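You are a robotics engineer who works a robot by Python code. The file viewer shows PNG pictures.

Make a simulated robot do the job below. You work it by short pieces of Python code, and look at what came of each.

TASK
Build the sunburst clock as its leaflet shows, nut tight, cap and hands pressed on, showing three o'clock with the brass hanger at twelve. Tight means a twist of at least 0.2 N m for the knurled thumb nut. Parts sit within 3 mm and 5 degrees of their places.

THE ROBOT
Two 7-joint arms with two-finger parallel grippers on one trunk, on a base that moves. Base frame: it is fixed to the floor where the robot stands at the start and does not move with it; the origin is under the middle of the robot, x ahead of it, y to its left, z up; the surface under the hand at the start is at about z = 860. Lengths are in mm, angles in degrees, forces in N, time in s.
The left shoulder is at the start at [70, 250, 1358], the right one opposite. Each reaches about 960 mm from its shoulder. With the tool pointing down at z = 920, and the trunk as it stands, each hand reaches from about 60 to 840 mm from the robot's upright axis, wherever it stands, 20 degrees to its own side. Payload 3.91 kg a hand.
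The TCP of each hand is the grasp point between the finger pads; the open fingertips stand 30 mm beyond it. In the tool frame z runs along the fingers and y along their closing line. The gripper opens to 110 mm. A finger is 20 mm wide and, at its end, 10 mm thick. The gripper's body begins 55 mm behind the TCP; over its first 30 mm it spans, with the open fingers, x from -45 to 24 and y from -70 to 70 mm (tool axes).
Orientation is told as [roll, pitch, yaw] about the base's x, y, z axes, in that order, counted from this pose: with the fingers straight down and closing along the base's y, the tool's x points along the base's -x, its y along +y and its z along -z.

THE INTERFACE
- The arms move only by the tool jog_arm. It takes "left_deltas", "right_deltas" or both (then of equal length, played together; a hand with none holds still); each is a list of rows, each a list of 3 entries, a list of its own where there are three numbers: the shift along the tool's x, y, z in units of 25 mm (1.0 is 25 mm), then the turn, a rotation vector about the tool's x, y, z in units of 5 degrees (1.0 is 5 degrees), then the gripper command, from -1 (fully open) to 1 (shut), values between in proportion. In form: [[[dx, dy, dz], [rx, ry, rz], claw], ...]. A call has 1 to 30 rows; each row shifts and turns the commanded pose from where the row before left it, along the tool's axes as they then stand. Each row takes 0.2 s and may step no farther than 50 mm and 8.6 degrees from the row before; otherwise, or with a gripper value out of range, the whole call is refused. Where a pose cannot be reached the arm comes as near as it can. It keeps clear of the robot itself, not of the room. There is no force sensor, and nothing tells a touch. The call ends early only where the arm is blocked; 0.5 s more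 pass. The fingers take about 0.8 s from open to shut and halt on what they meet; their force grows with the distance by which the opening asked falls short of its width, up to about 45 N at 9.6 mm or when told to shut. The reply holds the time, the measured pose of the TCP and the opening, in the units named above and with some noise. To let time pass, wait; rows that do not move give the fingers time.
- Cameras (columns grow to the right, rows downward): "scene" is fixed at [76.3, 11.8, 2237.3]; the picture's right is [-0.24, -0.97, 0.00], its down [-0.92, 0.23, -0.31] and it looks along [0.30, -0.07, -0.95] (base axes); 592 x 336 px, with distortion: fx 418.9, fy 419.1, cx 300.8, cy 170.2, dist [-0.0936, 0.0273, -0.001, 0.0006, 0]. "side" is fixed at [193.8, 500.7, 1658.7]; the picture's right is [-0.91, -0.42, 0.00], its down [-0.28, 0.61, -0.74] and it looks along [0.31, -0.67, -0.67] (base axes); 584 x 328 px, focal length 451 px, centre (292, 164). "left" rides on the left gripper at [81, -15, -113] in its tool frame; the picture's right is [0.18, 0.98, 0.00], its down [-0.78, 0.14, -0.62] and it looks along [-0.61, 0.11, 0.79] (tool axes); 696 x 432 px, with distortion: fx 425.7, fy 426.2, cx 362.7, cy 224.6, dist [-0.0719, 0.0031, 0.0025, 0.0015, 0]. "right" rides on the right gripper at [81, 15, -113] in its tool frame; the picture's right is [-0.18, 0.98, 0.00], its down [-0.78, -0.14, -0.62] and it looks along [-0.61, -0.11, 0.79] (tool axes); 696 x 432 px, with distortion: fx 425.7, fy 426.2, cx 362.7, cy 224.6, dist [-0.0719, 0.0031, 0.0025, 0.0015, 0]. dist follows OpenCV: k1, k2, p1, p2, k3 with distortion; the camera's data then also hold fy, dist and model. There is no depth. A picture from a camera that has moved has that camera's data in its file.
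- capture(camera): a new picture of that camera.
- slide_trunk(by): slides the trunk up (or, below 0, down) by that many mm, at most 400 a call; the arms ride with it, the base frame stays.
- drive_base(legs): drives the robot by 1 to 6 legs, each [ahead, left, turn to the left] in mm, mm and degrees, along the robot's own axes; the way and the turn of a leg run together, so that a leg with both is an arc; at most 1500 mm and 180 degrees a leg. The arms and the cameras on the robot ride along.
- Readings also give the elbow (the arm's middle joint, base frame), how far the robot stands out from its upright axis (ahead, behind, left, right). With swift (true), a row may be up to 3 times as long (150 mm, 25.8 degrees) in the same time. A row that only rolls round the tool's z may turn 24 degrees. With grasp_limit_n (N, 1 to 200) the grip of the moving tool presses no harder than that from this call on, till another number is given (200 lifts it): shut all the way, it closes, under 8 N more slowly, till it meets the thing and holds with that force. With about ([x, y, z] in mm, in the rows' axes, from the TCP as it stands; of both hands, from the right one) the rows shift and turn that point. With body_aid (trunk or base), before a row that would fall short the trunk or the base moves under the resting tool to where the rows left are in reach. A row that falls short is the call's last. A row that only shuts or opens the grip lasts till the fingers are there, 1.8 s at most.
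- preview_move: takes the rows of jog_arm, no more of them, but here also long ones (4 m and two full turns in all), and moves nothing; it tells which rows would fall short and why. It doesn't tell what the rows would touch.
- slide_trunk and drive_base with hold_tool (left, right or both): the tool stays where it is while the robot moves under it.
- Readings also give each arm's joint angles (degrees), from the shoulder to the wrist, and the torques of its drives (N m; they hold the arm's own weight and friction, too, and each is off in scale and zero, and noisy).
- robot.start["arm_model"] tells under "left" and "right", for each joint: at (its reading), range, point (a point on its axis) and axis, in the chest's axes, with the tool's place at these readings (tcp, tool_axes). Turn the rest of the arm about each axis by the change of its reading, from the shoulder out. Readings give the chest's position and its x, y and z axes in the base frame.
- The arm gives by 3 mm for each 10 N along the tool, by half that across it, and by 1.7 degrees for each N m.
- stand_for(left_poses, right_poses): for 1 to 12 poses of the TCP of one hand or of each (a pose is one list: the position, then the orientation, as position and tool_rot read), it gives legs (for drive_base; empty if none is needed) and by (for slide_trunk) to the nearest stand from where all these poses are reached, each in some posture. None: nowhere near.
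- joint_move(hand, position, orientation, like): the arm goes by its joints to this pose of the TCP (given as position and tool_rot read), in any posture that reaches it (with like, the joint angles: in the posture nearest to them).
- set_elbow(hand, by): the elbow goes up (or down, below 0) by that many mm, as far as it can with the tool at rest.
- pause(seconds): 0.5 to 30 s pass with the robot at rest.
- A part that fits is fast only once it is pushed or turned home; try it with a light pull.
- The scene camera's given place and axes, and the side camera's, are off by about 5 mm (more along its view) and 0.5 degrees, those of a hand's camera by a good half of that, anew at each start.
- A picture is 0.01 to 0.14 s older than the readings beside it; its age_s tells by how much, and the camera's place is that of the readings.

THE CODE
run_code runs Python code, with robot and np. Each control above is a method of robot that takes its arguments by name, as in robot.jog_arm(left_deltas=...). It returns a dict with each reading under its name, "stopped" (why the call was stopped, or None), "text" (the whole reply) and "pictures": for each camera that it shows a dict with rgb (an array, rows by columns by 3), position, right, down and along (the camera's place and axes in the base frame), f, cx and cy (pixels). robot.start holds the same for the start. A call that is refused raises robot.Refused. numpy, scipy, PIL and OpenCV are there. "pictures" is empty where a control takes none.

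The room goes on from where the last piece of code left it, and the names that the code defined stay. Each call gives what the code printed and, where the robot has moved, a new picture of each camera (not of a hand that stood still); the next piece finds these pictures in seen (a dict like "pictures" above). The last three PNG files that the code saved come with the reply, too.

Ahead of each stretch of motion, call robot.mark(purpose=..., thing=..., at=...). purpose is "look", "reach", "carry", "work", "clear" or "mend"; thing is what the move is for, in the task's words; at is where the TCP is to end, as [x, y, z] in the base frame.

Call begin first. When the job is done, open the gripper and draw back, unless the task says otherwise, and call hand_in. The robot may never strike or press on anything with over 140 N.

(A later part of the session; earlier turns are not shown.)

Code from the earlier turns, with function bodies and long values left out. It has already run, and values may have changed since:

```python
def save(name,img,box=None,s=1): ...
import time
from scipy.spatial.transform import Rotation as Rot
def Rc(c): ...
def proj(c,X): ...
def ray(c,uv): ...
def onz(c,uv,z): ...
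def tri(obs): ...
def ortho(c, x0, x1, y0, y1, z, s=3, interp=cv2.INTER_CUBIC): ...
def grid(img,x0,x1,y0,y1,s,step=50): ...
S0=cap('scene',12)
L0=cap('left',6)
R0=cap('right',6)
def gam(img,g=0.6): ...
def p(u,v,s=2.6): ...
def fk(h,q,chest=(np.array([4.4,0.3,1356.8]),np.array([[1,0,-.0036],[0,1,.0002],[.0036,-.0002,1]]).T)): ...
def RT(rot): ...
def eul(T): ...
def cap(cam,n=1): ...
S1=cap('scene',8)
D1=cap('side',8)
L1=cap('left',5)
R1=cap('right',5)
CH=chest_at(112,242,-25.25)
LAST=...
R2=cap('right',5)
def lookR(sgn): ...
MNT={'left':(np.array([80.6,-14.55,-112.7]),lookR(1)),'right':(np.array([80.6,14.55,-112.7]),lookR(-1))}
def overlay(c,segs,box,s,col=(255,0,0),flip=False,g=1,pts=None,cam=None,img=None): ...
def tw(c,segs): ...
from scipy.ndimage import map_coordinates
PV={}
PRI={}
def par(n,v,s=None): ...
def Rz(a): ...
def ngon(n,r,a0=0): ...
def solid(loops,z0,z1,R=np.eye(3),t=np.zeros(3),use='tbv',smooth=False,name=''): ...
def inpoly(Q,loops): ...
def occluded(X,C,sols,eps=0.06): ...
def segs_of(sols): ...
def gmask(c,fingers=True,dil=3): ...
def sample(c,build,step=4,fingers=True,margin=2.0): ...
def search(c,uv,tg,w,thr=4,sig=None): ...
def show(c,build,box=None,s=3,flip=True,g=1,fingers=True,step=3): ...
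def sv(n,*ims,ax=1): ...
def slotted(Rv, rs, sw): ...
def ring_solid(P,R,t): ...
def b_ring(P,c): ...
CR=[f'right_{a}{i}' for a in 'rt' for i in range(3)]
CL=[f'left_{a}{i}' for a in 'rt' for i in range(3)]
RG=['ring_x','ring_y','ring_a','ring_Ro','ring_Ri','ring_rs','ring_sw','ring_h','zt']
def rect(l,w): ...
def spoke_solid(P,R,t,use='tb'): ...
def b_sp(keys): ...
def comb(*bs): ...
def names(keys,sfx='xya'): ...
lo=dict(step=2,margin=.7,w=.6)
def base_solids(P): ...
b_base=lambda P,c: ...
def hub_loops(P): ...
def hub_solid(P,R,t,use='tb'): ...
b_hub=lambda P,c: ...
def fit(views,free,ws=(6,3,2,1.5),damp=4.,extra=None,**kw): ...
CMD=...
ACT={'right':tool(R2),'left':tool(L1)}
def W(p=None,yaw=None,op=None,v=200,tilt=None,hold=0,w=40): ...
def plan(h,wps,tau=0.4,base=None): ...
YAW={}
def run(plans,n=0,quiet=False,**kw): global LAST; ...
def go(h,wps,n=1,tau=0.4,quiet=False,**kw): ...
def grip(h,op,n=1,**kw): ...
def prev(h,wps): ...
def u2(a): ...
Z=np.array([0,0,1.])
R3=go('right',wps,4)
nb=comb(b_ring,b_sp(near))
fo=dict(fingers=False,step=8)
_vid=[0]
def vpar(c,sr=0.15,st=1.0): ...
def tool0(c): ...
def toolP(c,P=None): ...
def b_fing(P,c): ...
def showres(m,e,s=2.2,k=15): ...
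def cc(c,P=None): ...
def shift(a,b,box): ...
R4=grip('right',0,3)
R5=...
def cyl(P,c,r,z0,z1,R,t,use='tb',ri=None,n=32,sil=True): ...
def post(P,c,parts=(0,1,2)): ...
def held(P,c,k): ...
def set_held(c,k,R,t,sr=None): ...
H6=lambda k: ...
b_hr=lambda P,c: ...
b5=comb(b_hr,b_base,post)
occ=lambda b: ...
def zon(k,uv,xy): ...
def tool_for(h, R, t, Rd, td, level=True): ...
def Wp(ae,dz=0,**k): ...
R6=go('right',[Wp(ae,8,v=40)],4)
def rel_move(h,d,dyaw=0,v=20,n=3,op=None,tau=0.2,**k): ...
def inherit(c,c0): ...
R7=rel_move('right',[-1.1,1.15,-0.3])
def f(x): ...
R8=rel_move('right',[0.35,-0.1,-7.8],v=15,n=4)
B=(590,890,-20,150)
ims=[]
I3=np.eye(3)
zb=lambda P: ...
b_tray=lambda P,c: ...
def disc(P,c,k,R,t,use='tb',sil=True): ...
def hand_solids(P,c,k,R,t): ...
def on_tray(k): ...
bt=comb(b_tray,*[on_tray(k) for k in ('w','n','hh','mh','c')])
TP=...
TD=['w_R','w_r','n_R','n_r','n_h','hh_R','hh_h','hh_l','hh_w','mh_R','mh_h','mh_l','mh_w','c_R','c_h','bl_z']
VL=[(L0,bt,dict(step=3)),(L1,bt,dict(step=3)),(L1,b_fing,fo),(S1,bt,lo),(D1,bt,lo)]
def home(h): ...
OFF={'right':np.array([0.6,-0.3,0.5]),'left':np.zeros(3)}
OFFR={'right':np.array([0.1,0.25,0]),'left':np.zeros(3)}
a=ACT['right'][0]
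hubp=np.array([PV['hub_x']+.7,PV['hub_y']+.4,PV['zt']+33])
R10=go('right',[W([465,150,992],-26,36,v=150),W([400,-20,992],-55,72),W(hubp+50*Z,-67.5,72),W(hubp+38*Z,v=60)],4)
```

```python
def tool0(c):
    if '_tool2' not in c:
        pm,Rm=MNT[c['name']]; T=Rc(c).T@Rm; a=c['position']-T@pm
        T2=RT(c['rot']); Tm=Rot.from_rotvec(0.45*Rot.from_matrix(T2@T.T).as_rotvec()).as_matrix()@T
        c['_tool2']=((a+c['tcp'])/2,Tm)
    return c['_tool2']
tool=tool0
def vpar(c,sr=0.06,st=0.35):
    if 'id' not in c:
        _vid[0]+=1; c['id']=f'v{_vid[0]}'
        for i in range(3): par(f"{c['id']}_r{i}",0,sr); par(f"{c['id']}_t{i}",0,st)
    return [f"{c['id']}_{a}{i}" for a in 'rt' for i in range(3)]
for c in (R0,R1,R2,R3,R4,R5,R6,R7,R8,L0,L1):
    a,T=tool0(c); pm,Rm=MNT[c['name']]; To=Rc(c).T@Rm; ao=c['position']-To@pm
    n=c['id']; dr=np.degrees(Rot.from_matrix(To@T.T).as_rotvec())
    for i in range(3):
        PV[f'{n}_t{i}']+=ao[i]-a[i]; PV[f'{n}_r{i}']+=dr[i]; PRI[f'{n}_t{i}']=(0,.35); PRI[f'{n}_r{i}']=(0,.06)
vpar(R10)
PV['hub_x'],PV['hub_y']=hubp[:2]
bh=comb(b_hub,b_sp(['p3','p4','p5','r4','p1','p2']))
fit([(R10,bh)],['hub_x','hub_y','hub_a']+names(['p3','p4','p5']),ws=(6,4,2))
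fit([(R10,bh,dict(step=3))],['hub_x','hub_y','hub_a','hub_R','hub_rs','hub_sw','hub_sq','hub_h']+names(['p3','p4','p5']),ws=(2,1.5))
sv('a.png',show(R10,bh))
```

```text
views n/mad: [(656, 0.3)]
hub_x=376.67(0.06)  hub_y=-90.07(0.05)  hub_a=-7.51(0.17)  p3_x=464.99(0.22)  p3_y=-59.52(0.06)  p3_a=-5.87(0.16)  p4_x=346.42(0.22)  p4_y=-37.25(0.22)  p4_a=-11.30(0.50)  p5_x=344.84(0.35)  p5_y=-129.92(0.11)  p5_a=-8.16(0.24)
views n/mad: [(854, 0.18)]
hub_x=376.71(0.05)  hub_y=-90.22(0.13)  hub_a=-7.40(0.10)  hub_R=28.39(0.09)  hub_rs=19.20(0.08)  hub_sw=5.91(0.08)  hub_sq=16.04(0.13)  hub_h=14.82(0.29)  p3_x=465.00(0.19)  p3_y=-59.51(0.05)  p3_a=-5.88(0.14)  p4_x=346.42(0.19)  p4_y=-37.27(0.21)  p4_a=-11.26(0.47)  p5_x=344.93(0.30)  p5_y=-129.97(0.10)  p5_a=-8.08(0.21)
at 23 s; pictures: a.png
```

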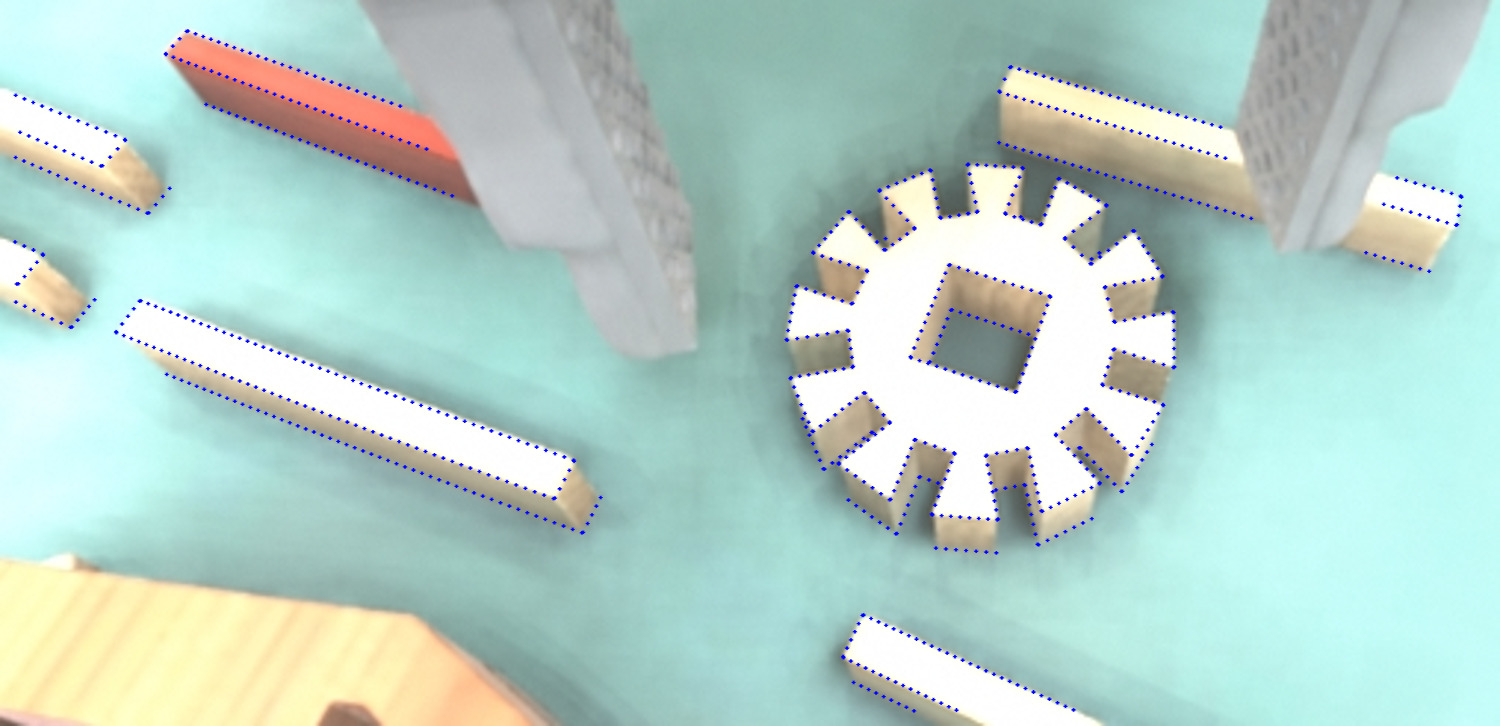

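```python
ACT['right']=toolP(R10)
G=np.array([PV['hub_x'],PV['hub_y'],PV['zt']+33.5]); yw=PV['hub_a']+15-90
R11=go('right',[W(G+14*Z,yw,70,v=70,tilt=(0,0)),W(G,v=50)],3)
vpar(R11)
fit([(R11,bh,dict(step=3))],vpar(R11),ws=(4,2,1.5))
R12=grip('right',0,3); inherit(R12,R11)
print(set_held(R11,'hb',Rz(PV['hub_a']),[PV['hub_x'],PV['hub_y'],PV['zt']]))
b_hb=lambda P,c:[hub_solid(P,*held(P,c,'hb'))]
fit([(R12,b_hb,dict(step=3))],['hb_x','hb_y','hb_rz'],ws=(4,2,1.5))
sv('a.png',show(R12,b_hb))
```

```text
right t=24.8 rows=6 at [376.02 -89.11 894.63] [ -0.1   -0.06 -82.12] err [-0.69  1.11  0.06] [-0.1  -0.06  0.28] open 70.6 
   act-cmd [ 0.26  0.17 -0.12] q [38.0, 47.4, -77.2, 120.8, 46.9, -84.6, 128.4] elb [108.8, -340.6, 1134.8] tq [13.05, 4.24, 5.92, 6.83, 0.17, -0.22, 0.0]
views n/mad: [(1106, 0.4)]
v13_r0=-0.04(0.05)  v13_r1=-0.06(0.05)  v13_r2=-0.01(0.03)  v13_t0=0.13(0.04)  v13_t1=-0.10(0.05)  v13_t2=0.17(0.10)
right t=25.8 rows=1 at [375.18 -89.24 895.07] [  0.2   -0.12 -82.2 ] err [-0.84 -0.13  0.43] [ 0.3  -0.06 -0.08] open 54.4 
   act-cmd [-0.58  0.04  0.31] q [37.9, 47.5, -77.2, 121.0, 46.6, -84.4, 128.4] elb [102.4, -343.1, 1135.7] tq [13.27, 3.99, 5.76, 6.13, 0.04, -0.3, 0.01]
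(array([  1.01,   0.43, -33.73]), array([ 0.11, -0.01, 74.72]))
views n/mad: [(390, 0.36)]
hb_x=0.56(0.04)  hb_y=0.96(0.05)  hb_rz=74.79(0.12)
at 26 s; pictures: scene, right, side, a.png
```

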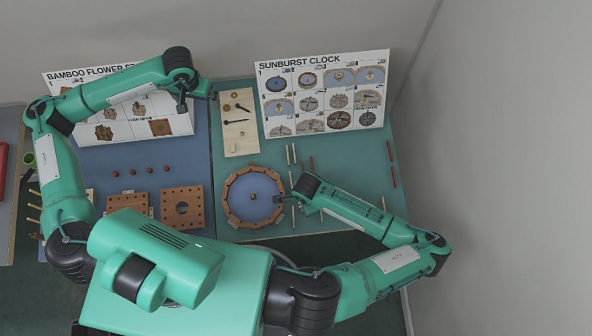

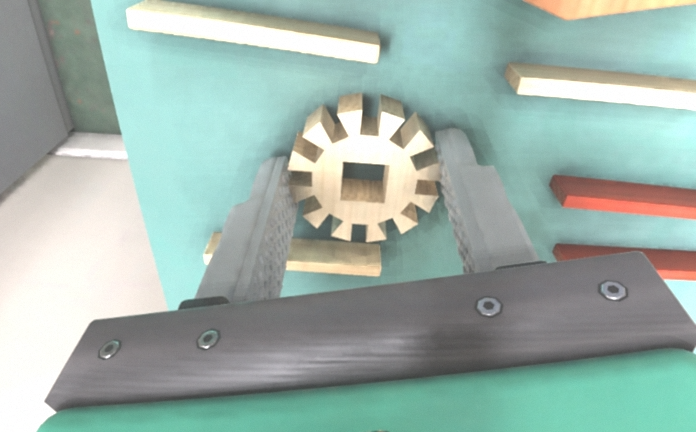

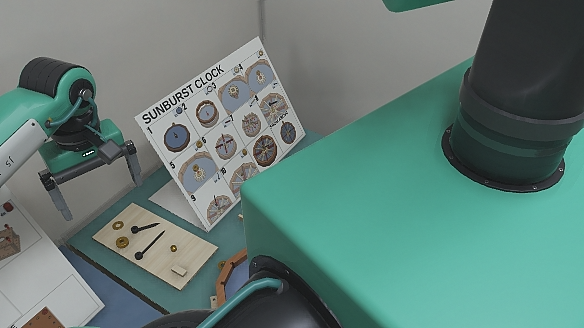

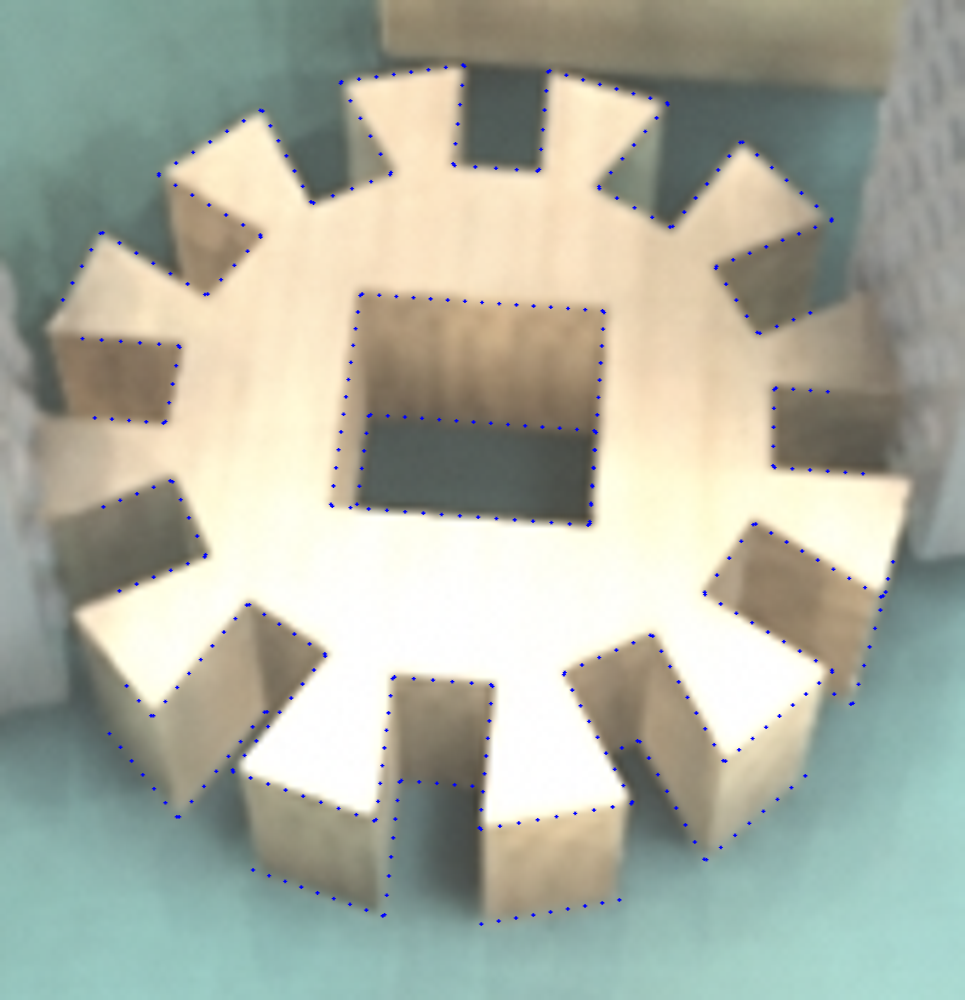

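```python
ACT['right']=toolP(R12)
Rh,th=held(PV,R12,'hb'); zd=PV['zt']+PV['b_h']+PV['d_h']
hseat=np.array([PV['bx'],PV['by'],zd])
YAW['right']=-82.2
ae=tool_for('right',Rh,th,Rz(-8.0+90),hseat); print(ae)
a=ACT['right'][0]
robot.mark(purpose='carry',thing='hub',at=ae[0].tolist())
R13=go('right',[W(a+28*Z,v=90),W([400,-35,985],-50,v=120),Wp(ae,70,v=120),Wp(ae,17.5,v=60)],4)
vpar(R13)
par('rg_x',439.7);par('rg_y',74.65);par('rg_a',-7.8)
b_rg=lambda P,c:[ring_solid(P,Rz(P['rg_a']),[P['rg_x'],P['rg_y'],P['zt']+P['b_h']])]
b_dial=lambda P,c:[dict(s,use='') for s in base_solids(P)[1:2]]+base_solids(P)[2:]
b13=comb(b_hb,b_rg,b_dial,post)
sv('a.png',show(R13,b13))
```

```text
(array([439.26,  73.63, 921.49]), array([-0.04, -0.11,  7.21]))
right t=30.1 rows=20 at [441.3   73.71 940.07] [-0.14 -0.08  7.18] err [2.04 0.09 1.08] [-0.1   0.03 -0.03] open 54.4 
   act-cmd [1.59 0.02 1.55] q [55.9, 22.2, -93.4, 116.0, 54.1, -89.7, 62.4] elb [293.6, -265.5, 1145.7] tq [16.43, -2.02, 6.47, 6.02, 0.0, -0.15, 0.02]
at 30 s; pictures: scene, right, side, a.png
```

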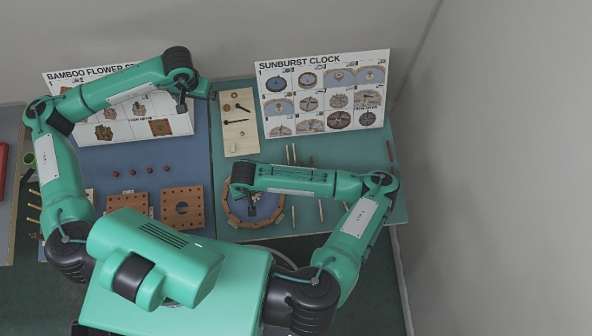

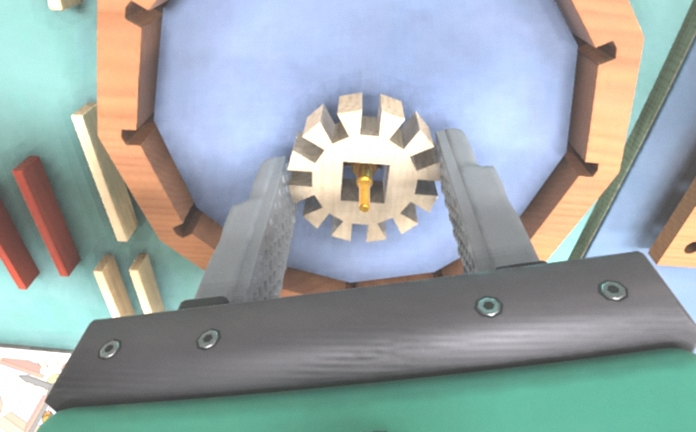

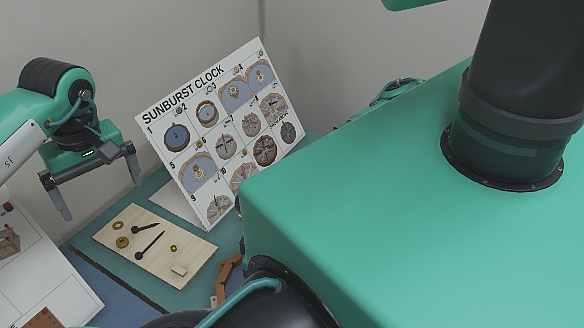

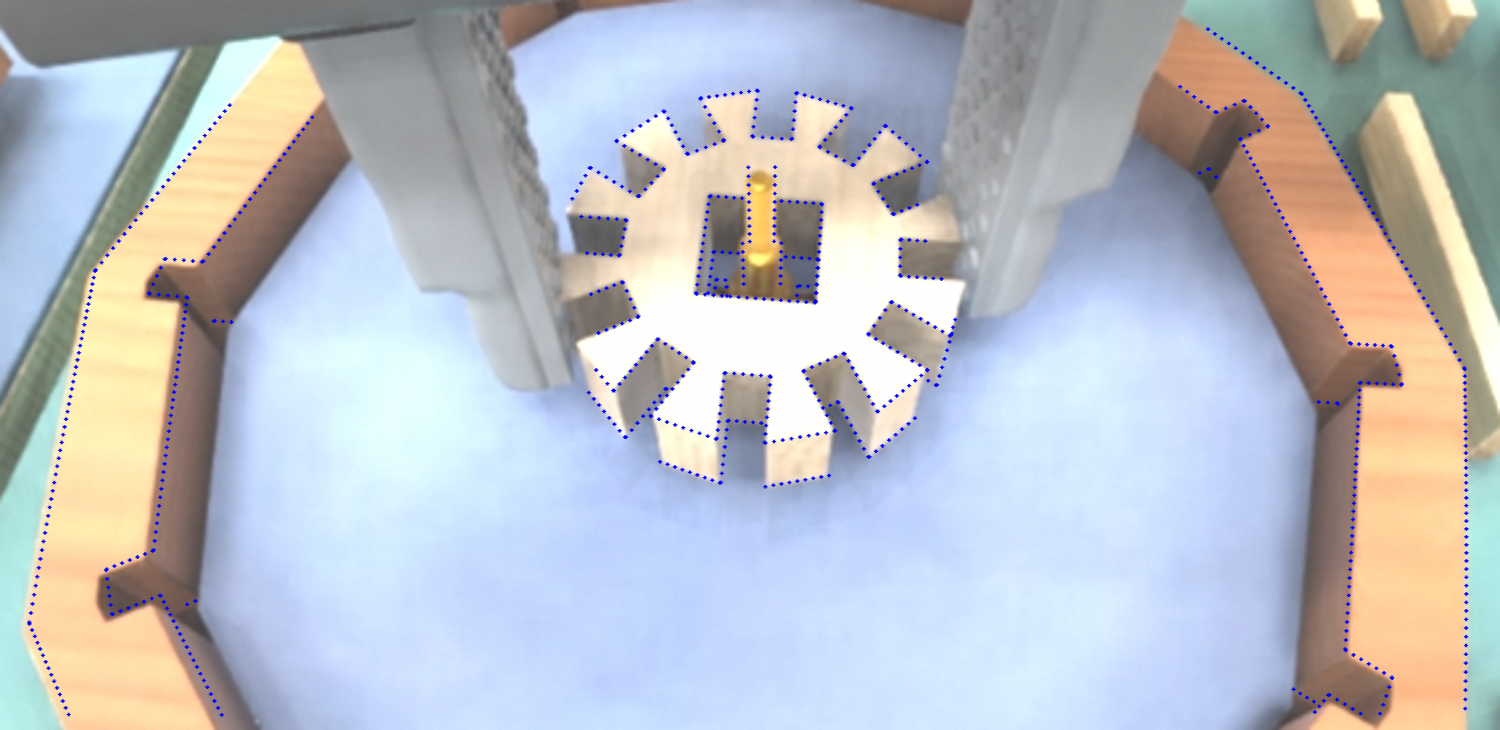

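```python
for h in ('left','right','scene','side'): par(h+'_b1',0,0.5); par(h+'_b2',0,0.5)
def feats(c,q,nr):
    if len(q)==0: return np.zeros((0,2))
    v=[np.stack([map_coordinates(c['rgbf'][...,j],[(q+s_*2*nr)[:,1],(q+s_*2*nr)[:,0]],order=1,mode='nearest') for j in range(3)],-1) for s_ in (1,-1)]
    wl=np.array([.3,.5,.2]); L=[x@wl for x in v]; S=[np.clip((x-240)/14,0,1)@wl for x in v]
    return np.c_[(L[0]-L[1])/100,S[0]-S[1]]
def fit(views,free,ws=(6,3,2,1.5),thr=5,verbose=True,fs=0.35,extra=None,damp=4.,pr=None):
    x00=np.array([PV[n] for n in free])
    for w in ws:
        M=[]
        for v in views:
            c,build=v[:2]; o=v[2] if len(v)>2 else {}
            I,Tt,uv,tg,K=sample(c,build,o.get('step',4),o.get('fingers',True),o.get('margin',2.0)); off,ok,st=search(c,uv,tg,w,o.get('thr',thr))
            nr=np.c_[-tg[:,1],tg[:,0]]; q=(uv+nr*off[:,None])[ok]
            M.append((c,build,I[ok],Tt[ok],q,nr[ok],o.get('w',1.)*np.sqrt(np.clip(st[ok]/25,0.2,1)),feats(c,q,nr[ok])))
        class Rec(dict):
            def __getitem__(s,k): s.used.add(k); return dict.__getitem__(s,k)
            def get(s,k,d=None): s.used.add(k); return dict.get(s,k,d)
        def rv(m,P):
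            c,build,I,Tt,q,nr,wt,F=m
            if len(I)==0: return np.zeros(0)
            A,Bq,K=segs_of(build(P,c)); h=c['name']
            return ((proj(cc(c,P),A[I]+(Bq[I]-A[I])*Tt[:,None])-q)*nr).sum(1)-F@np.array([P[h+'_b1'],P[h+'_b2']])
        def rx(P): return np.r_[[(P[n]-PRI[n][0])/PRI[n][1] for n in free if n in PRI],(np.array([P[n] for n in free])-x00)/damp,extra(P) if extra else []]
        f_=max(fs,w/5); dep=[]
        for m in M: P=Rec(PV); P.used=set(); rv(m,P); dep.append(P.used)
        for outer in range(2):
            es=[rv(m,PV) for m in M]; e0=rx(PV); J=[np.zeros((len(e),len(free))) for e in es]; Jx=np.zeros((len(e0),len(free)))
            for j,n in enumerate(free):
                P=dict(PV); P[n]+=1e-3; Jx[:,j]=(rx(P)-e0)/1e-3
                for i,m in enumerate(M):
                    if n in dep[i]: J[i][:,j]=(rv(m,P)-es[i])/1e-3
            Ja=np.vstack(J); ea=np.concatenate(es); wt=np.concatenate([m[6] for m in M]); d=np.zeros(len(free))
            for it in range(12):
                r_=ea+Ja@d; ww=wt**2/(1+(r_/(f_*(2 if it<3 and outer==0 else 1)))**2)
                H=Ja.T@(Ja*ww[:,None])+Jx.T@Jx; d=-np.linalg.solve(H,Ja.T@(ww*ea)+Jx.T@e0)
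            for n,x in zip(free,d): PV[n]+=float(x)
    es=[rv(m,PV) for m in M]; sd=np.sqrt(np.diag(np.linalg.inv(H)))
    if verbose:
        print('views n/mad:',[(len(e),round(float(np.median(np.abs(e))),2) if len(e) else None) for e in es])
        print('  '.join(f'{n}={PV[n]:.2f}({d:.2f})' for n,d in zip(free,sd) if pr is None or pr(n)))
    return M,es
def vshow(*cs):
    for c in cs: print(c['id'],np.array([PV[n] for n in vpar(c)]))
b_dial=lambda P,c:[dict(s,use='t') for s in base_solids(P)[1:2]]+base_solids(P)[2:]
b13=comb(b_hb,b_rg,b_dial,post)
fit([(R13,comb(occ(b_hb),b_rg,b_dial,post))],vpar(R13)+['rg_a'],ws=(4,2,1.5))
b_hr5=b_hr
fit([(R5,b_hr)],H6('hr'),ws=(2,1.5),verbose=False)
ALLR=[(R0,nb),(R1,nb),(R2,nb),(R3,nb),(R2,b_fing,fo),(R10,b_fing,fo),(R5,b5),(R6,b5),(R10,comb(bh,b_rg),dict(step=3)),(R11,comb(bh,b_rg,b_sp(['r3','p6'])),dict(step=3)),(R13,b13,dict(step=3))]
RV=[R0,R1,R2,R3,R5,R6,R10,R11,R13]
keys=['r1','r2','r3','r4','p1','p2','p3','p4','p5']
FREE=RG+CR+['right_b1','right_b2','fw','fo','ft','sp_l','sp_w','sp_h']+names(keys)+['bx','by','ba','b_h','d_h','d_R','b_R','sq_w','sq_h','rg_x','rg_y','rg_a','hub_x','hub_y','hub_a','hub_R','hub_rs','hub_sw','hub_sq','hub_h']+H6('hr')+H6('hb')+sum([vpar(c) for c in RV],[])
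def ex(P):
    a,T=toolP(R11,P)
    return [(P['hb_y'])/0.2,(P['hr_y']+(P['ring_Ro']+P['ring_Ri'])/2*np.cos(np.radians(15)))/0.2,(a[2]+P['hb_z']-P['zt'])/0.3,(toolP(R3,P)[0][2]+P['hr_z']-P['zt'])/0.4,P['hb_rx']/.3,P['hb_ry']/.3]
t=time.time(); M,es=fit(ALLR,FREE,ws=(2,1.5,1.5),extra=ex,pr=lambda n:n[0]!='v'); print(time.time()-t); vshow(*RV)
Rh,th=held(PV,R13,'hb'); print(th,Rot.from_matrix(Rh).as_euler('xyz',degrees=True))
sv('a.png',show(R13,b13,(280,80,450,250),6))
```

```text
views n/mad: [(458, 0.38)]
v15_r0=-0.04(0.04)  v15_r1=-0.05(0.05)  v15_r2=0.00(0.06)  v15_t0=0.89(0.08)  v15_t1=-0.51(0.07)  v15_t2=-0.42(0.05)  rg_a=-7.64(0.08)
views n/mad: [(456, 0.22), (624, 0.13), (772, 0.11), (779, 0.23), (74, 0.31), (67, 0.21), (474, 0.15), (417, 0.13), (915, 0.15), (1183, 0.17), (1027, 0.12)]
ring_x=471.61(0.27)  ring_y=-277.53(0.24)  ring_a=-7.38(0.07)  ring_Ro=105.84(0.08)  ring_Ri=90.11(0.07)  ring_rs=95.75(0.10)  ring_sw=6.72(0.07)  ring_h=20.54(0.08)  zt=860.28(0.63)  right_r0=-0.17(0.03)  right_r1=-0.03(0.04)  right_r2=0.03(0.06)  right_t0=0.22(0.22)  right_t1=-0.62(0.14)  right_t2=0.52(0.59)  right_b1=0.09(0.05)  right_b2=0.66(0.07)  fw=9.79(0.08)  fo=0.75(0.12)  ft=29.98(0.29)  sp_l=74.92(0.18)  sp_w=5.49(0.04)  sp_h=15.26(0.08)  r1_x=488.85(0.53)  r1_y=-419.68(0.33)  r1_a=-5.61(0.25)  r2_x=394.09(0.55)  r2_y=-403.64(0.33)  r2_a=-9.36(0.24)  r3_x=500.18(0.34)  r3_y=-143.94(0.22)  r3_a=-6.71(0.11)  r4_x=490.00(0.26)  r4_y=-107.76(0.21)  r4_a=-8.26(0.11)  p1_x=561.05(0.34)  p1_y=-95.00(0.25)  p1_a=-8.16(0.14)  p2_x=560.96(0.36)  p2_y=-72.00(0.27)  p2_a=-8.11(0.25)  p3_x=464.42(0.25)  p3_y=-60.14(0.19)  p3_a=-5.84(0.10)  p4_x=345.90(0.25)  p4_y=-37.60(0.21)  p4_a=-11.79(0.09)  p5_x=344.33(0.32)  p5_y=-130.75(0.27)  p5_a=-8.38(0.18)  bx=440.06(0.24)  by=74.07(0.21)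  ba=-8.04(0.13)  b_h=22.18(0.31)  d_h=5.17(0.22)  d_R=88.93(0.14)  b_R=105.70(0.16)  sq_w=15.81(0.12)  sq_h=13.89(0.21)  rg_x=439.99(0.24)  rg_y=74.28(0.21)  rg_a=-7.69(0.08)  hub_x=376.00(0.21)  hub_y=-90.62(0.22)  hub_a=-7.34(0.09)  hub_R=28.04(0.06)  hub_rs=18.87(0.05)  hub_sw=6.52(0.05)  hub_sq=16.73(0.08)  hub_h=15.87(0.12)  hr_x=2.29(0.26)  hr_y=-94.61(0.11)  hr_z=-38.64(0.61)  hr_rx=0.03(0.06)  hr_ry=-0.26(0.14)  hr_rz=14.73(0.08)  hb_x=0.98(0.26)  hb_y=-0.01(0.08)  hb_z=-34.63(0.65)  hb_rx=-0.10(0.17)  hb_ry=-0.05(0.17)  hb_rz=74.79(0.11)
11.78127408027649
v1 [ 0.01 -0.02 -0.01  0.04 -0.21  0.36]
v2 [ 0.02 -0.01 -0.01  0.05  0.07  0.05]
v3 [ 0.01  0.02  0.05 -0.15  0.21  0.29]
v4 [ 0.02  0.02 -0.01 -0.26  0.16 -1.07]
v6 [ 0.    0.02 -0.01 -0.27 -0.05 -0.11]
v7 [-0.03  0.   -0.01 -0.43 -0.51  0.21]
v12 [-0.02  0.01  0.06  0.04  0.38  0.19]
v13 [ 0.01 -0.01 -0.04  0.39  0.03  0.21]
v15 [-0.   -0.05 -0.02  0.57 -0.03 -0.14]
[442.92  73.72 905.3 ] [-0.25  0.05 81.95]
at 30 s; pictures: a.png
```

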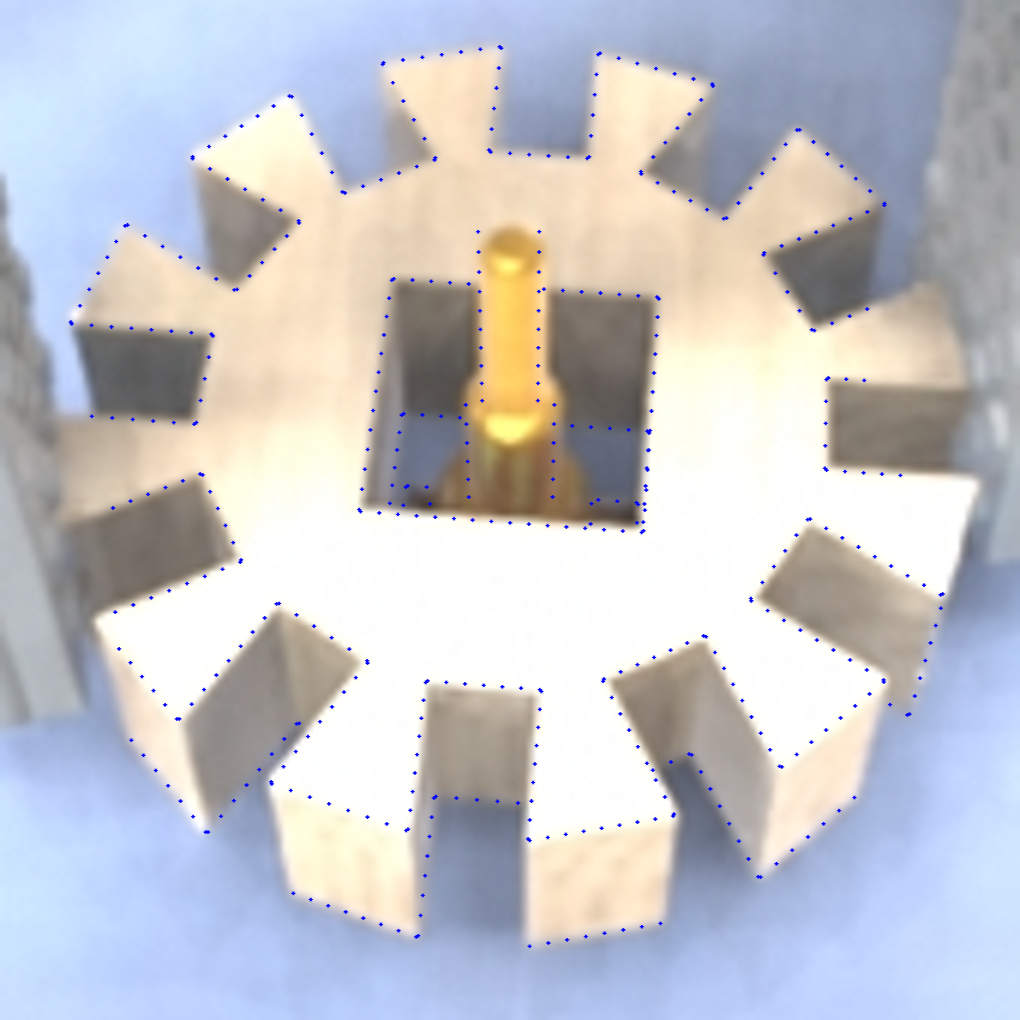

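```python
zd=PV['zt']+PV['b_h']+PV['d_h']; hseat=np.array([PV['bx'],PV['by'],zd])
TRUE=[]
def note_true(c):
    h=c['name']; a,T=toolP(c); e=eul(T); ec=eul(CMD[h][1]); de=(e-ec+180)%360-180
    TRUE.append((h,CMD[h][0].copy(),CMD[h][1].copy(),a,T,c['q'])); print('true-cmd',a-CMD[h][0],de); ACT[h]=(a,T)
note_true(R13)
R14=rel_move('right',np.r_[(hseat-th)[:2],-1.8],v=10,n=3,tau=.4)
fit([(R14,comb(occ(b_hb),b_rg,b_dial,post),dict(step=3))],vpar(R14),ws=(4,2,1.5)); note_true(R14)
Rh,th=held(PV,R14,'hb'); print(th-hseat,Rot.from_matrix(Rh).as_euler('xyz',degrees=True))
```

```text
true-cmd [ 2.15 -0.01  1.42] [ 0.05 -0.08 -0.01]
right t=31.1 rows=4 at [437.49  73.63 936.84] [-0.11 -0.02  7.17] err [-1.5  -0.4  -1.29] [0.03 0.1  0.02] open 54.4 
   act-cmd [ 0.65 -0.41  0.13] q [55.6, 22.4, -93.6, 116.4, 53.7, -89.7, 62.6] elb [291.3, -265.3, 1144.1] tq [16.6, -1.78, 6.36, 6.47, 0.01, -0.34, 0.05]
views n/mad: [(646, 0.15)]
v16_r0=-0.01(0.04)  v16_r1=-0.08(0.05)  v16_r2=-0.03(0.03)  v16_t0=0.97(0.06)  v16_t1=0.22(0.06)  v16_t2=1.02(0.04)
true-cmd [ 1.62 -0.2   1.14] [ 0.07 -0.05 -0.02]
[-0.55 -0.17 15.59] [-0.22  0.05 81.94]
at 31 s; pictures: scene, right, side
```

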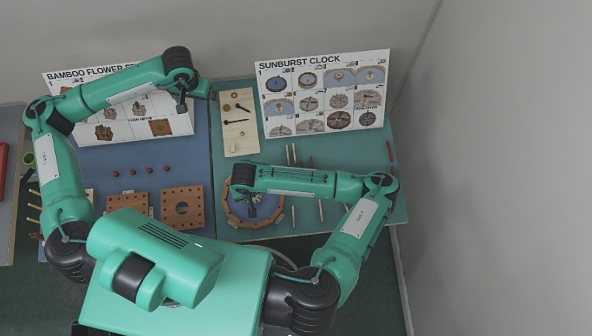

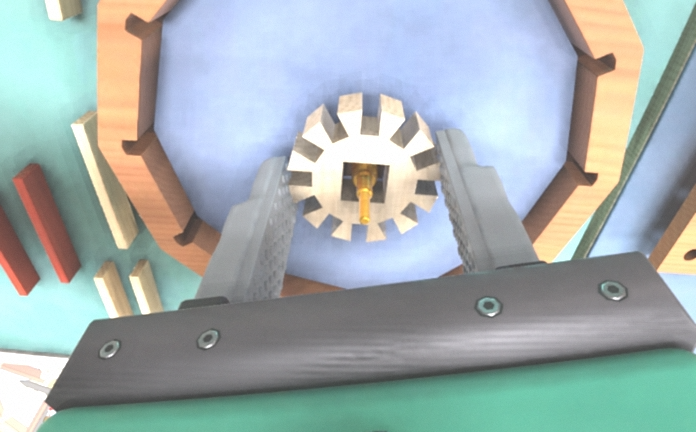

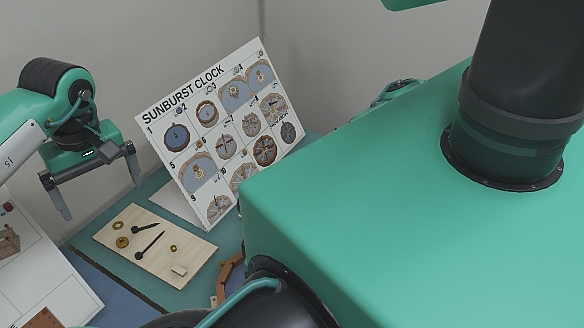

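```python
R15=go('right',[W(ACT['right'][0]+[0.6,0.18,-0.5],v=5),W(ACT['right'][0]+[0.6,0.18,-5],v=15)],3,tau=.2)
fit([(R15,comb(occ(b_hb),b_rg,b_dial,post),dict(step=3))],vpar(R15),ws=(4,2,1.5)); note_true(R15)
fit([(R15,b_hb,dict(step=3))],['hb_x','hb_y','hb_rz'],ws=(2,1.5))
Rh,th=held(PV,R15,'hb'); print(th-hseat,Rot.from_matrix(Rh).as_euler('xyz',degrees=True))
```

```text
right t=32.7 rows=4 at [438.45  73.08 933.14] [-0.05 -0.03  7.19] err [-0.62 -0.95  0.29] [0.08 0.07 0.05] open 54.4 
   act-cmd [ 1.   -1.14  1.43] q [55.3, 22.4, -93.8, 115.8, 53.4, -89.2, 62.2] elb [288.8, -264.1, 1142.8] tq [16.87, -1.14, 7.16, 5.66, -0.15, -0.36, 0.0]
views n/mad: [(659, 0.13)]
v17_r0=-0.01(0.04)  v17_r1=-0.06(0.04)  v17_r2=-0.02(0.03)  v17_t0=0.84(0.06)  v17_t1=0.39(0.05)  v17_t2=0.10(0.03)
true-cmd [ 1.85 -0.75  1.53] [ 0.13 -0.04 -0.  ]
views n/mad: [(398, 0.13)]
hb_x=0.97(0.03)  hb_y=0.00(0.03)  hb_rz=74.82(0.08)
[ 0.25 -0.51 10.98] [-0.19 -0.01 81.98]
at 33 s; pictures: scene, right, side
```

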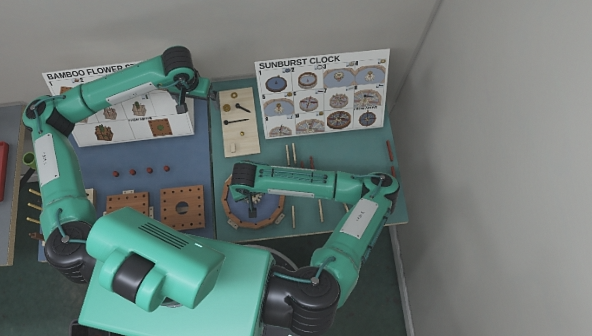

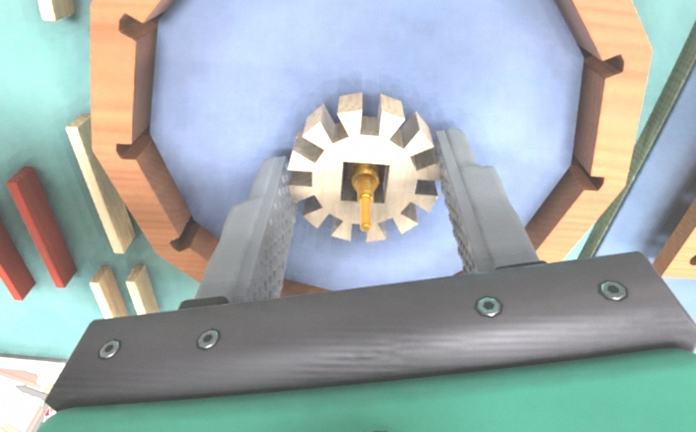

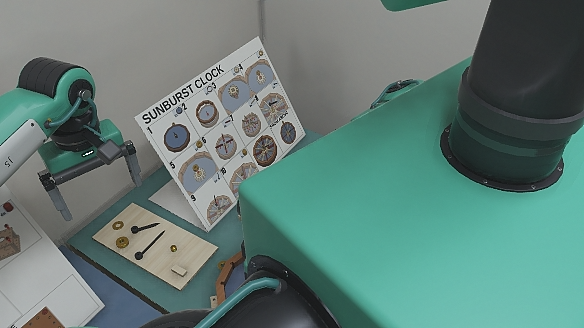

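```python
R16=rel_move('right',[-0.1,0.35,-12.3],v=25,n=3)
fit([(R16,comb(occ(b_hb),b_rg,b_dial,post),dict(step=3))],vpar(R16),ws=(4,2,1.5)); note_true(R16)
fit([(R16,b_hb,dict(step=3))],['hb_x','hb_y','hb_rz'],ws=(2,1.5))
Rh,th=held(PV,R16,'hb'); print(th-hseat,Rot.from_matrix(Rh).as_euler('xyz',degrees=True))
sv('a.png',show(R16,b13,(280,80,450,290),5))
```

```text
right t=33.6 rows=4 at [438.21  73.78 922.44] [-0.15 -0.05  7.19] err [-0.98 -0.04  1.49] [-0.08  0.03  0.02] open 54.4 
   act-cmd [ 0.86 -0.79  3.03] q [54.4, 22.3, -94.4, 114.7, 52.3, -88.3, 61.8] elb [285.7, -264.3, 1135.7] tq [14.85, -1.68, 5.31, 4.58, -0.3, 0.35, 0.05]
views n/mad: [(702, 0.15)]
v18_r0=-0.02(0.03)  v18_r1=-0.03(0.04)  v18_r2=-0.03(0.03)  v18_t0=0.64(0.05)  v18_t1=0.38(0.04)  v18_t2=-0.19(0.03)
true-cmd [ 1.5  -0.41  2.84] [ 0.02 -0.04 -0.01]
views n/mad: [(388, 0.14)]
hb_x=0.99(0.03)  hb_y=-0.00(0.03)  hb_rz=74.82(0.08)
[-0.17  0.12 -0.01] [-0.22  0.1  81.98]
at 34 s; pictures: scene, right, side, a.png
```

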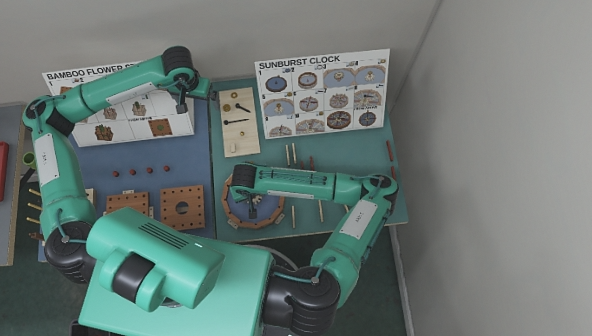

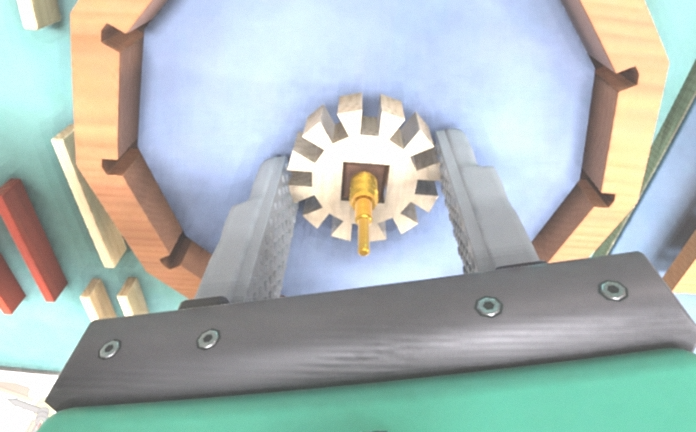

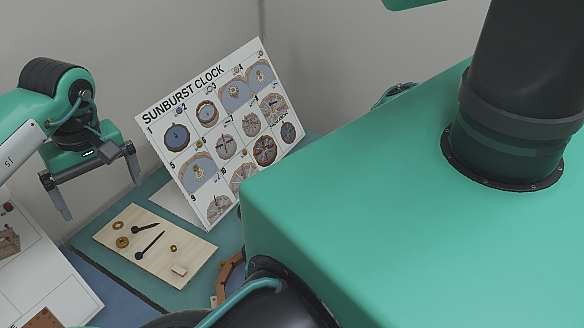

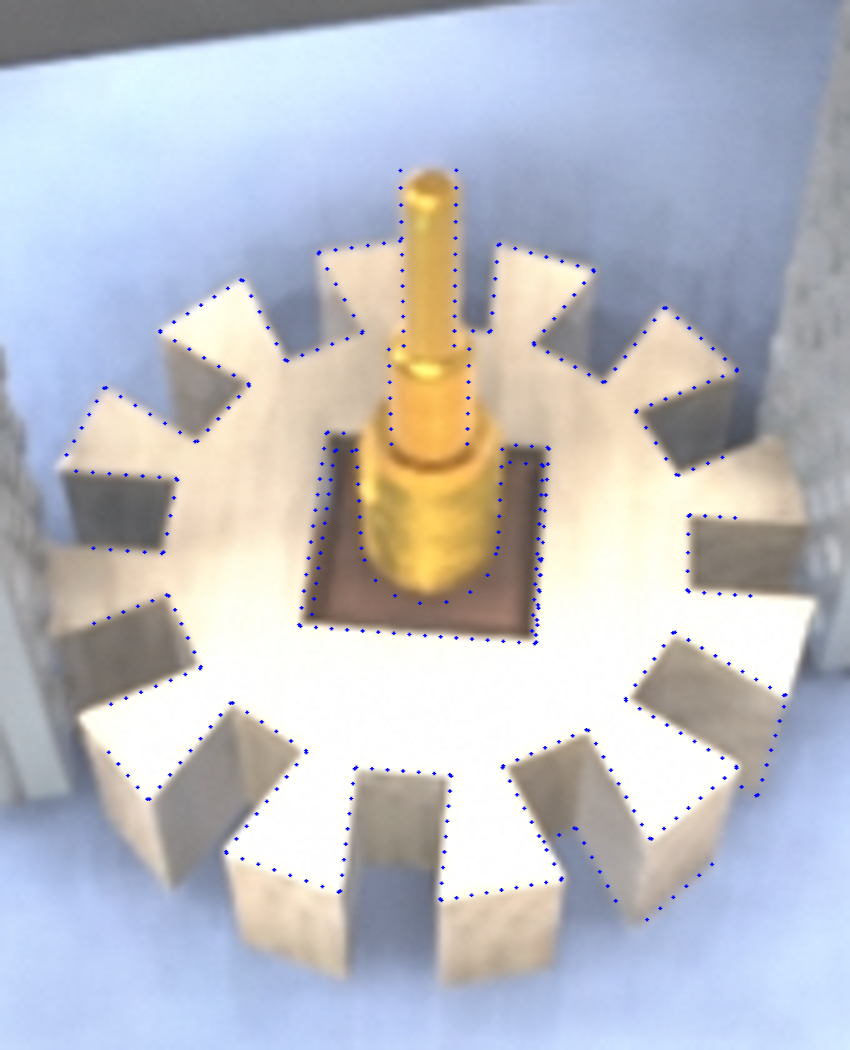

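```python
for n,v in zip(('hs_x','hs_y','hs_a'),(th[0],th[1],-8.02)): par(n,v)
b_hs=lambda P,c:[hub_solid(P,Rz(P['hs_a']),[P['hs_x'],P['hs_y'],P['zt']+P['b_h']+P['d_h']])]
OFF['right']=np.array([1.2,-0.3,1.0]); OFFR['right']=np.array([0.05,0,0])
home('right'); a=ACT['right'][0]
robot.mark(purpose='clear',thing='hub',at=(a+8*Z).tolist())
R17=go('right',[W(a+1.2*Z,op=68,hold=.1),W(a+8*Z,v=40)],2,tau=.2)
def spos(k): return np.array([PV[k+'_x'],PV[k+'_y'],PV['zt']+34.])
robot.mark(purpose='reach',thing='red ray',at=spos('r2').tolist())
home('right')
R18=go('right',[W([439,70,995],5,v=150),W([400,-350,995],-8,22,v=220),W(spos('r2')+45*Z,PV['r2_a'],v=150,tilt=(0,0))],3)
fit([(R17,comb(b_hs,b_rg,b_dial,post),dict(step=3))],vpar(R17)+['hs_x','hs_y','hs_a'],ws=(3,2,1.5))
sv('a.png',show(R18,b_sp(['r1','r2','p8','p7'])))
```

```text
right t=35.5 rows=5 at [437.26  74.76 928.65] [-0.17  0.11  7.21] err [-1.28  0.49  0.23] [-0.02  0.16  0.04] open 68.4 
   act-cmd [-0.08  0.19  1.23] q [54.8, 22.3, -93.9, 115.5, 52.9, -89.1, 62.1] elb [284.9, -263.3, 1141.3] tq [17.27, -1.14, 6.38, 6.01, 0.12, -0.12, 0.0]
right t=40.5 rows=17 at [ 392.85 -403.15  938.86] [ 0.21  0.22 -9.25] err [-1.24  0.49 -0.43] [0.21 0.22 0.11] open 22.3 
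   act-cmd [-0.04  0.19  0.57] q [57.7, 67.5, -81.7, 94.4, 75.6, -69.5, 12.6] elb [42.9, -401.6, 1267.1] tq [15.16, 6.46, 7.95, 2.47, 0.04, -0.35, 0.03]
views n/mad: [(1027, 0.16)]
v19_r0=-0.02(0.03)  v19_r1=-0.05(0.04)  v19_r2=-0.04(0.03)  v19_t0=0.80(0.05)  v19_t1=-0.26(0.05)  v19_t2=0.72(0.04)  hs_x=439.82(0.06)  hs_y=74.27(0.05)  hs_a=-7.99(0.09)
at 40 s; pictures: scene, right, side, a.png
```

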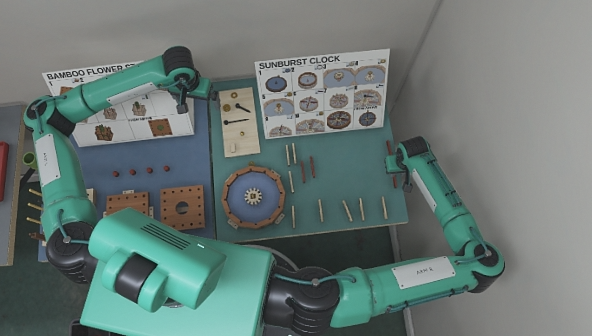

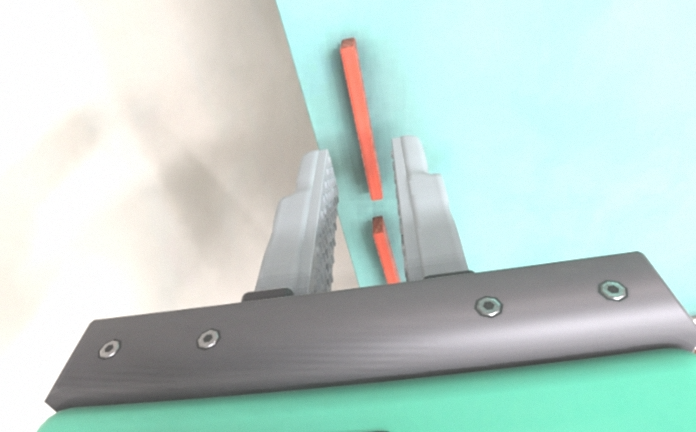

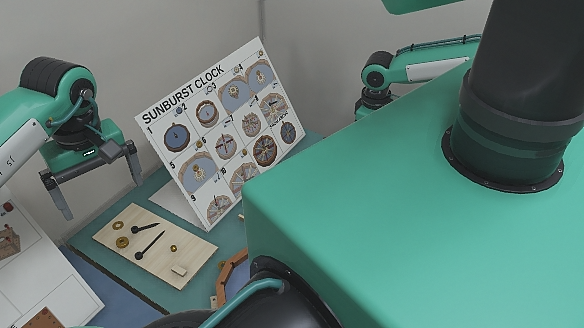

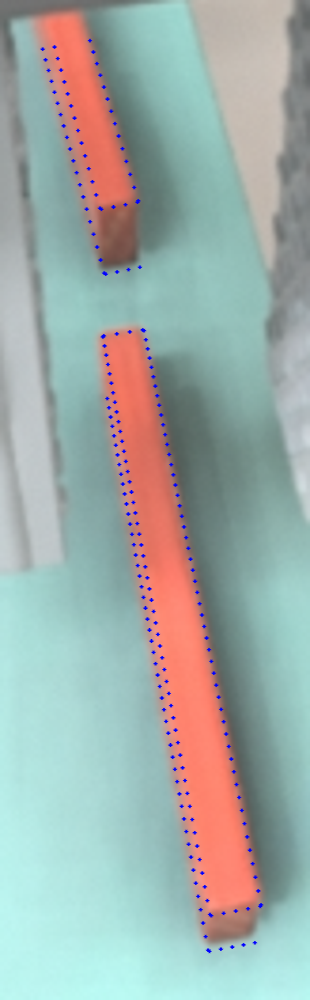

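```python
def q7(u,v): return np.array([130+(u+.5)/7-.5,30+(v+.5)/7-.5])
print('TL',tri([(cc(S1),p(661,160)),(cc(D1),q7(27,612))]))
print('BL',tri([(cc(S1),p(690,361)),(cc(D1),q7(543,1418))]))
print('rear',onz(cc(D1),q7(128,1187),860.3))
def qL(u,v): return np.array([695-(300+(u+.5)/3.8-.5),431-(130+(v+.5)/3.8-.5)])
print('rear L1',onz(cc(L1),qL(662,398),860.3),'BL',onz(cc(L1),qL(925,1090),860.3),'table rear',onz(cc(L1),[qL(10,310),qL(800,230)],860.3))
# rail corners in the tool frame: x=+24 face, z=-55
k=cc(L1); a,T=toolP(L1)
for uv in ((88,258),(630,322),(40,352),(688,408),(6,322)):
    d=T.T@ray(k,uv)[0]; o=T.T@(k['position']-a); print(uv,o+d*(24-o[0])/d[0])
print('bamboo leaflet TR',onz(cc(S1),p(450,150),1115), 'BR',onz(cc(L1),(447,31),860.3),'rear',onz(cc(L1),(449,207),860.3))
ACT['left']=toolP(L1); CMD['left']=[np.array([697.9,161.5,1141.2]),RT([0,0,-25.27]),110.]; YAW['left']=-25.3
wp=np.array([PV['w_x'],PV['w_y'],zb(PV)+30])
wps=[W([800,95,1030],-8,50,v=160,tilt=(0,0)),W(wp+55*Z,-3,38,v=130),W(wp+25*Z,v=70)]
print(wp,prev('left',wps+[W(wp-2*Z)]))
```

```text
TL (array([ 789.4 ,  -30.06, 1124.39]), [array([0.04, 0.06]), array([-0.11, -0.04])])
BL (array([641.86, -10.43, 861.51]), [array([0.01, 0.03]), array([-0.05, -0.02])])
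rear [[829.5  -37.19 860.3 ]]
rear L1 [[830.22 -37.83 860.3 ]] BL [[640.06 -12.17 860.3 ]] table rear [[ 912.17  138.93  860.3 ]
 [ 876.64 -110.23  860.3 ]]
(88, 258) [ 24.   -53.61 -56.16]
(630, 322) [ 24.    50.59 -55.35]
(40, 352) [ 24.   -51.17 -75.44]
(688, 408) [ 24.    52.21 -74.14]
(6, 322) [ 24.   -58.72 -71.34]
bamboo leaflet TR [[ 874.76  211.97 1115.  ]] BR [[723.47 230.29 860.3 ]] rear [[911.24 204.15 860.3 ]]
[833.38  62.66 896.79] every row is in reach
at 40 s; pictures: scene, side
```

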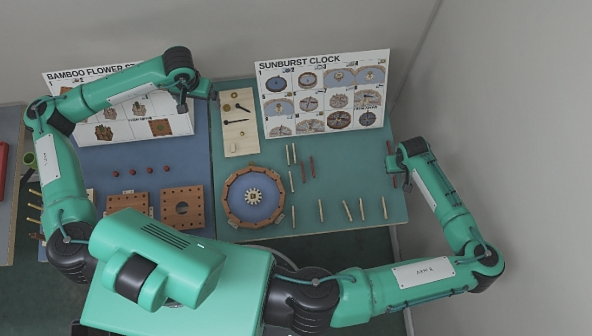

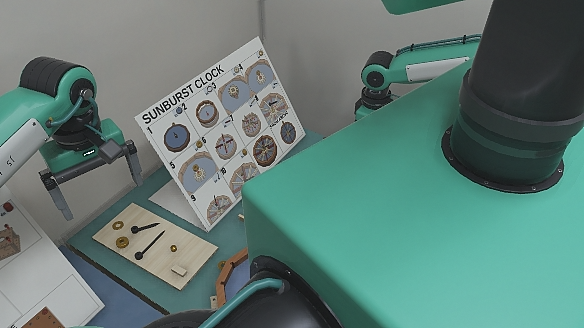

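```python
D2=cap('side',4); S2=cap('scene',4)
save('a.png',gam(L1['rgb'],.6),(330,110,470,260),7)
k=cc(D2); q=LAST['left_joint angles']; pos,T,pts,axs=fk('left',q,CH); off=toolP(L1)[0]-pos; wc=toolP(L1)[0]+190*Z
def cylsegs(c0,ax,r,l):
    u=np.cross(ax,Z);u/=np.linalg.norm(u);v=np.cross(ax,u); S=[]
    for s_ in (-l,l):
        Pp=[c0+ax*s_+r*(np.cos(a)*u+np.sin(a)*v) for a in np.linspace(0,2*np.pi,25)]; S+=list(zip(Pp[:-1],Pp[1:]))
    return S
S=cylsegs(wc,axs[5],42,45)
sv('b.png',overlay(D2,S,(0,40,170,230),5,g=.7,cam=k),overlay(S2,S,(140,35,230,125),8,g=.7,cam=cc(S2)))
print(axs[5],pts[5]+off,wc)
```

```text
[1.   0.03 0.01] [ 696.46  161.17 1331.35] [ 697.65  160.72 1331.35]
at 40 s; pictures: a.png, b.png
```

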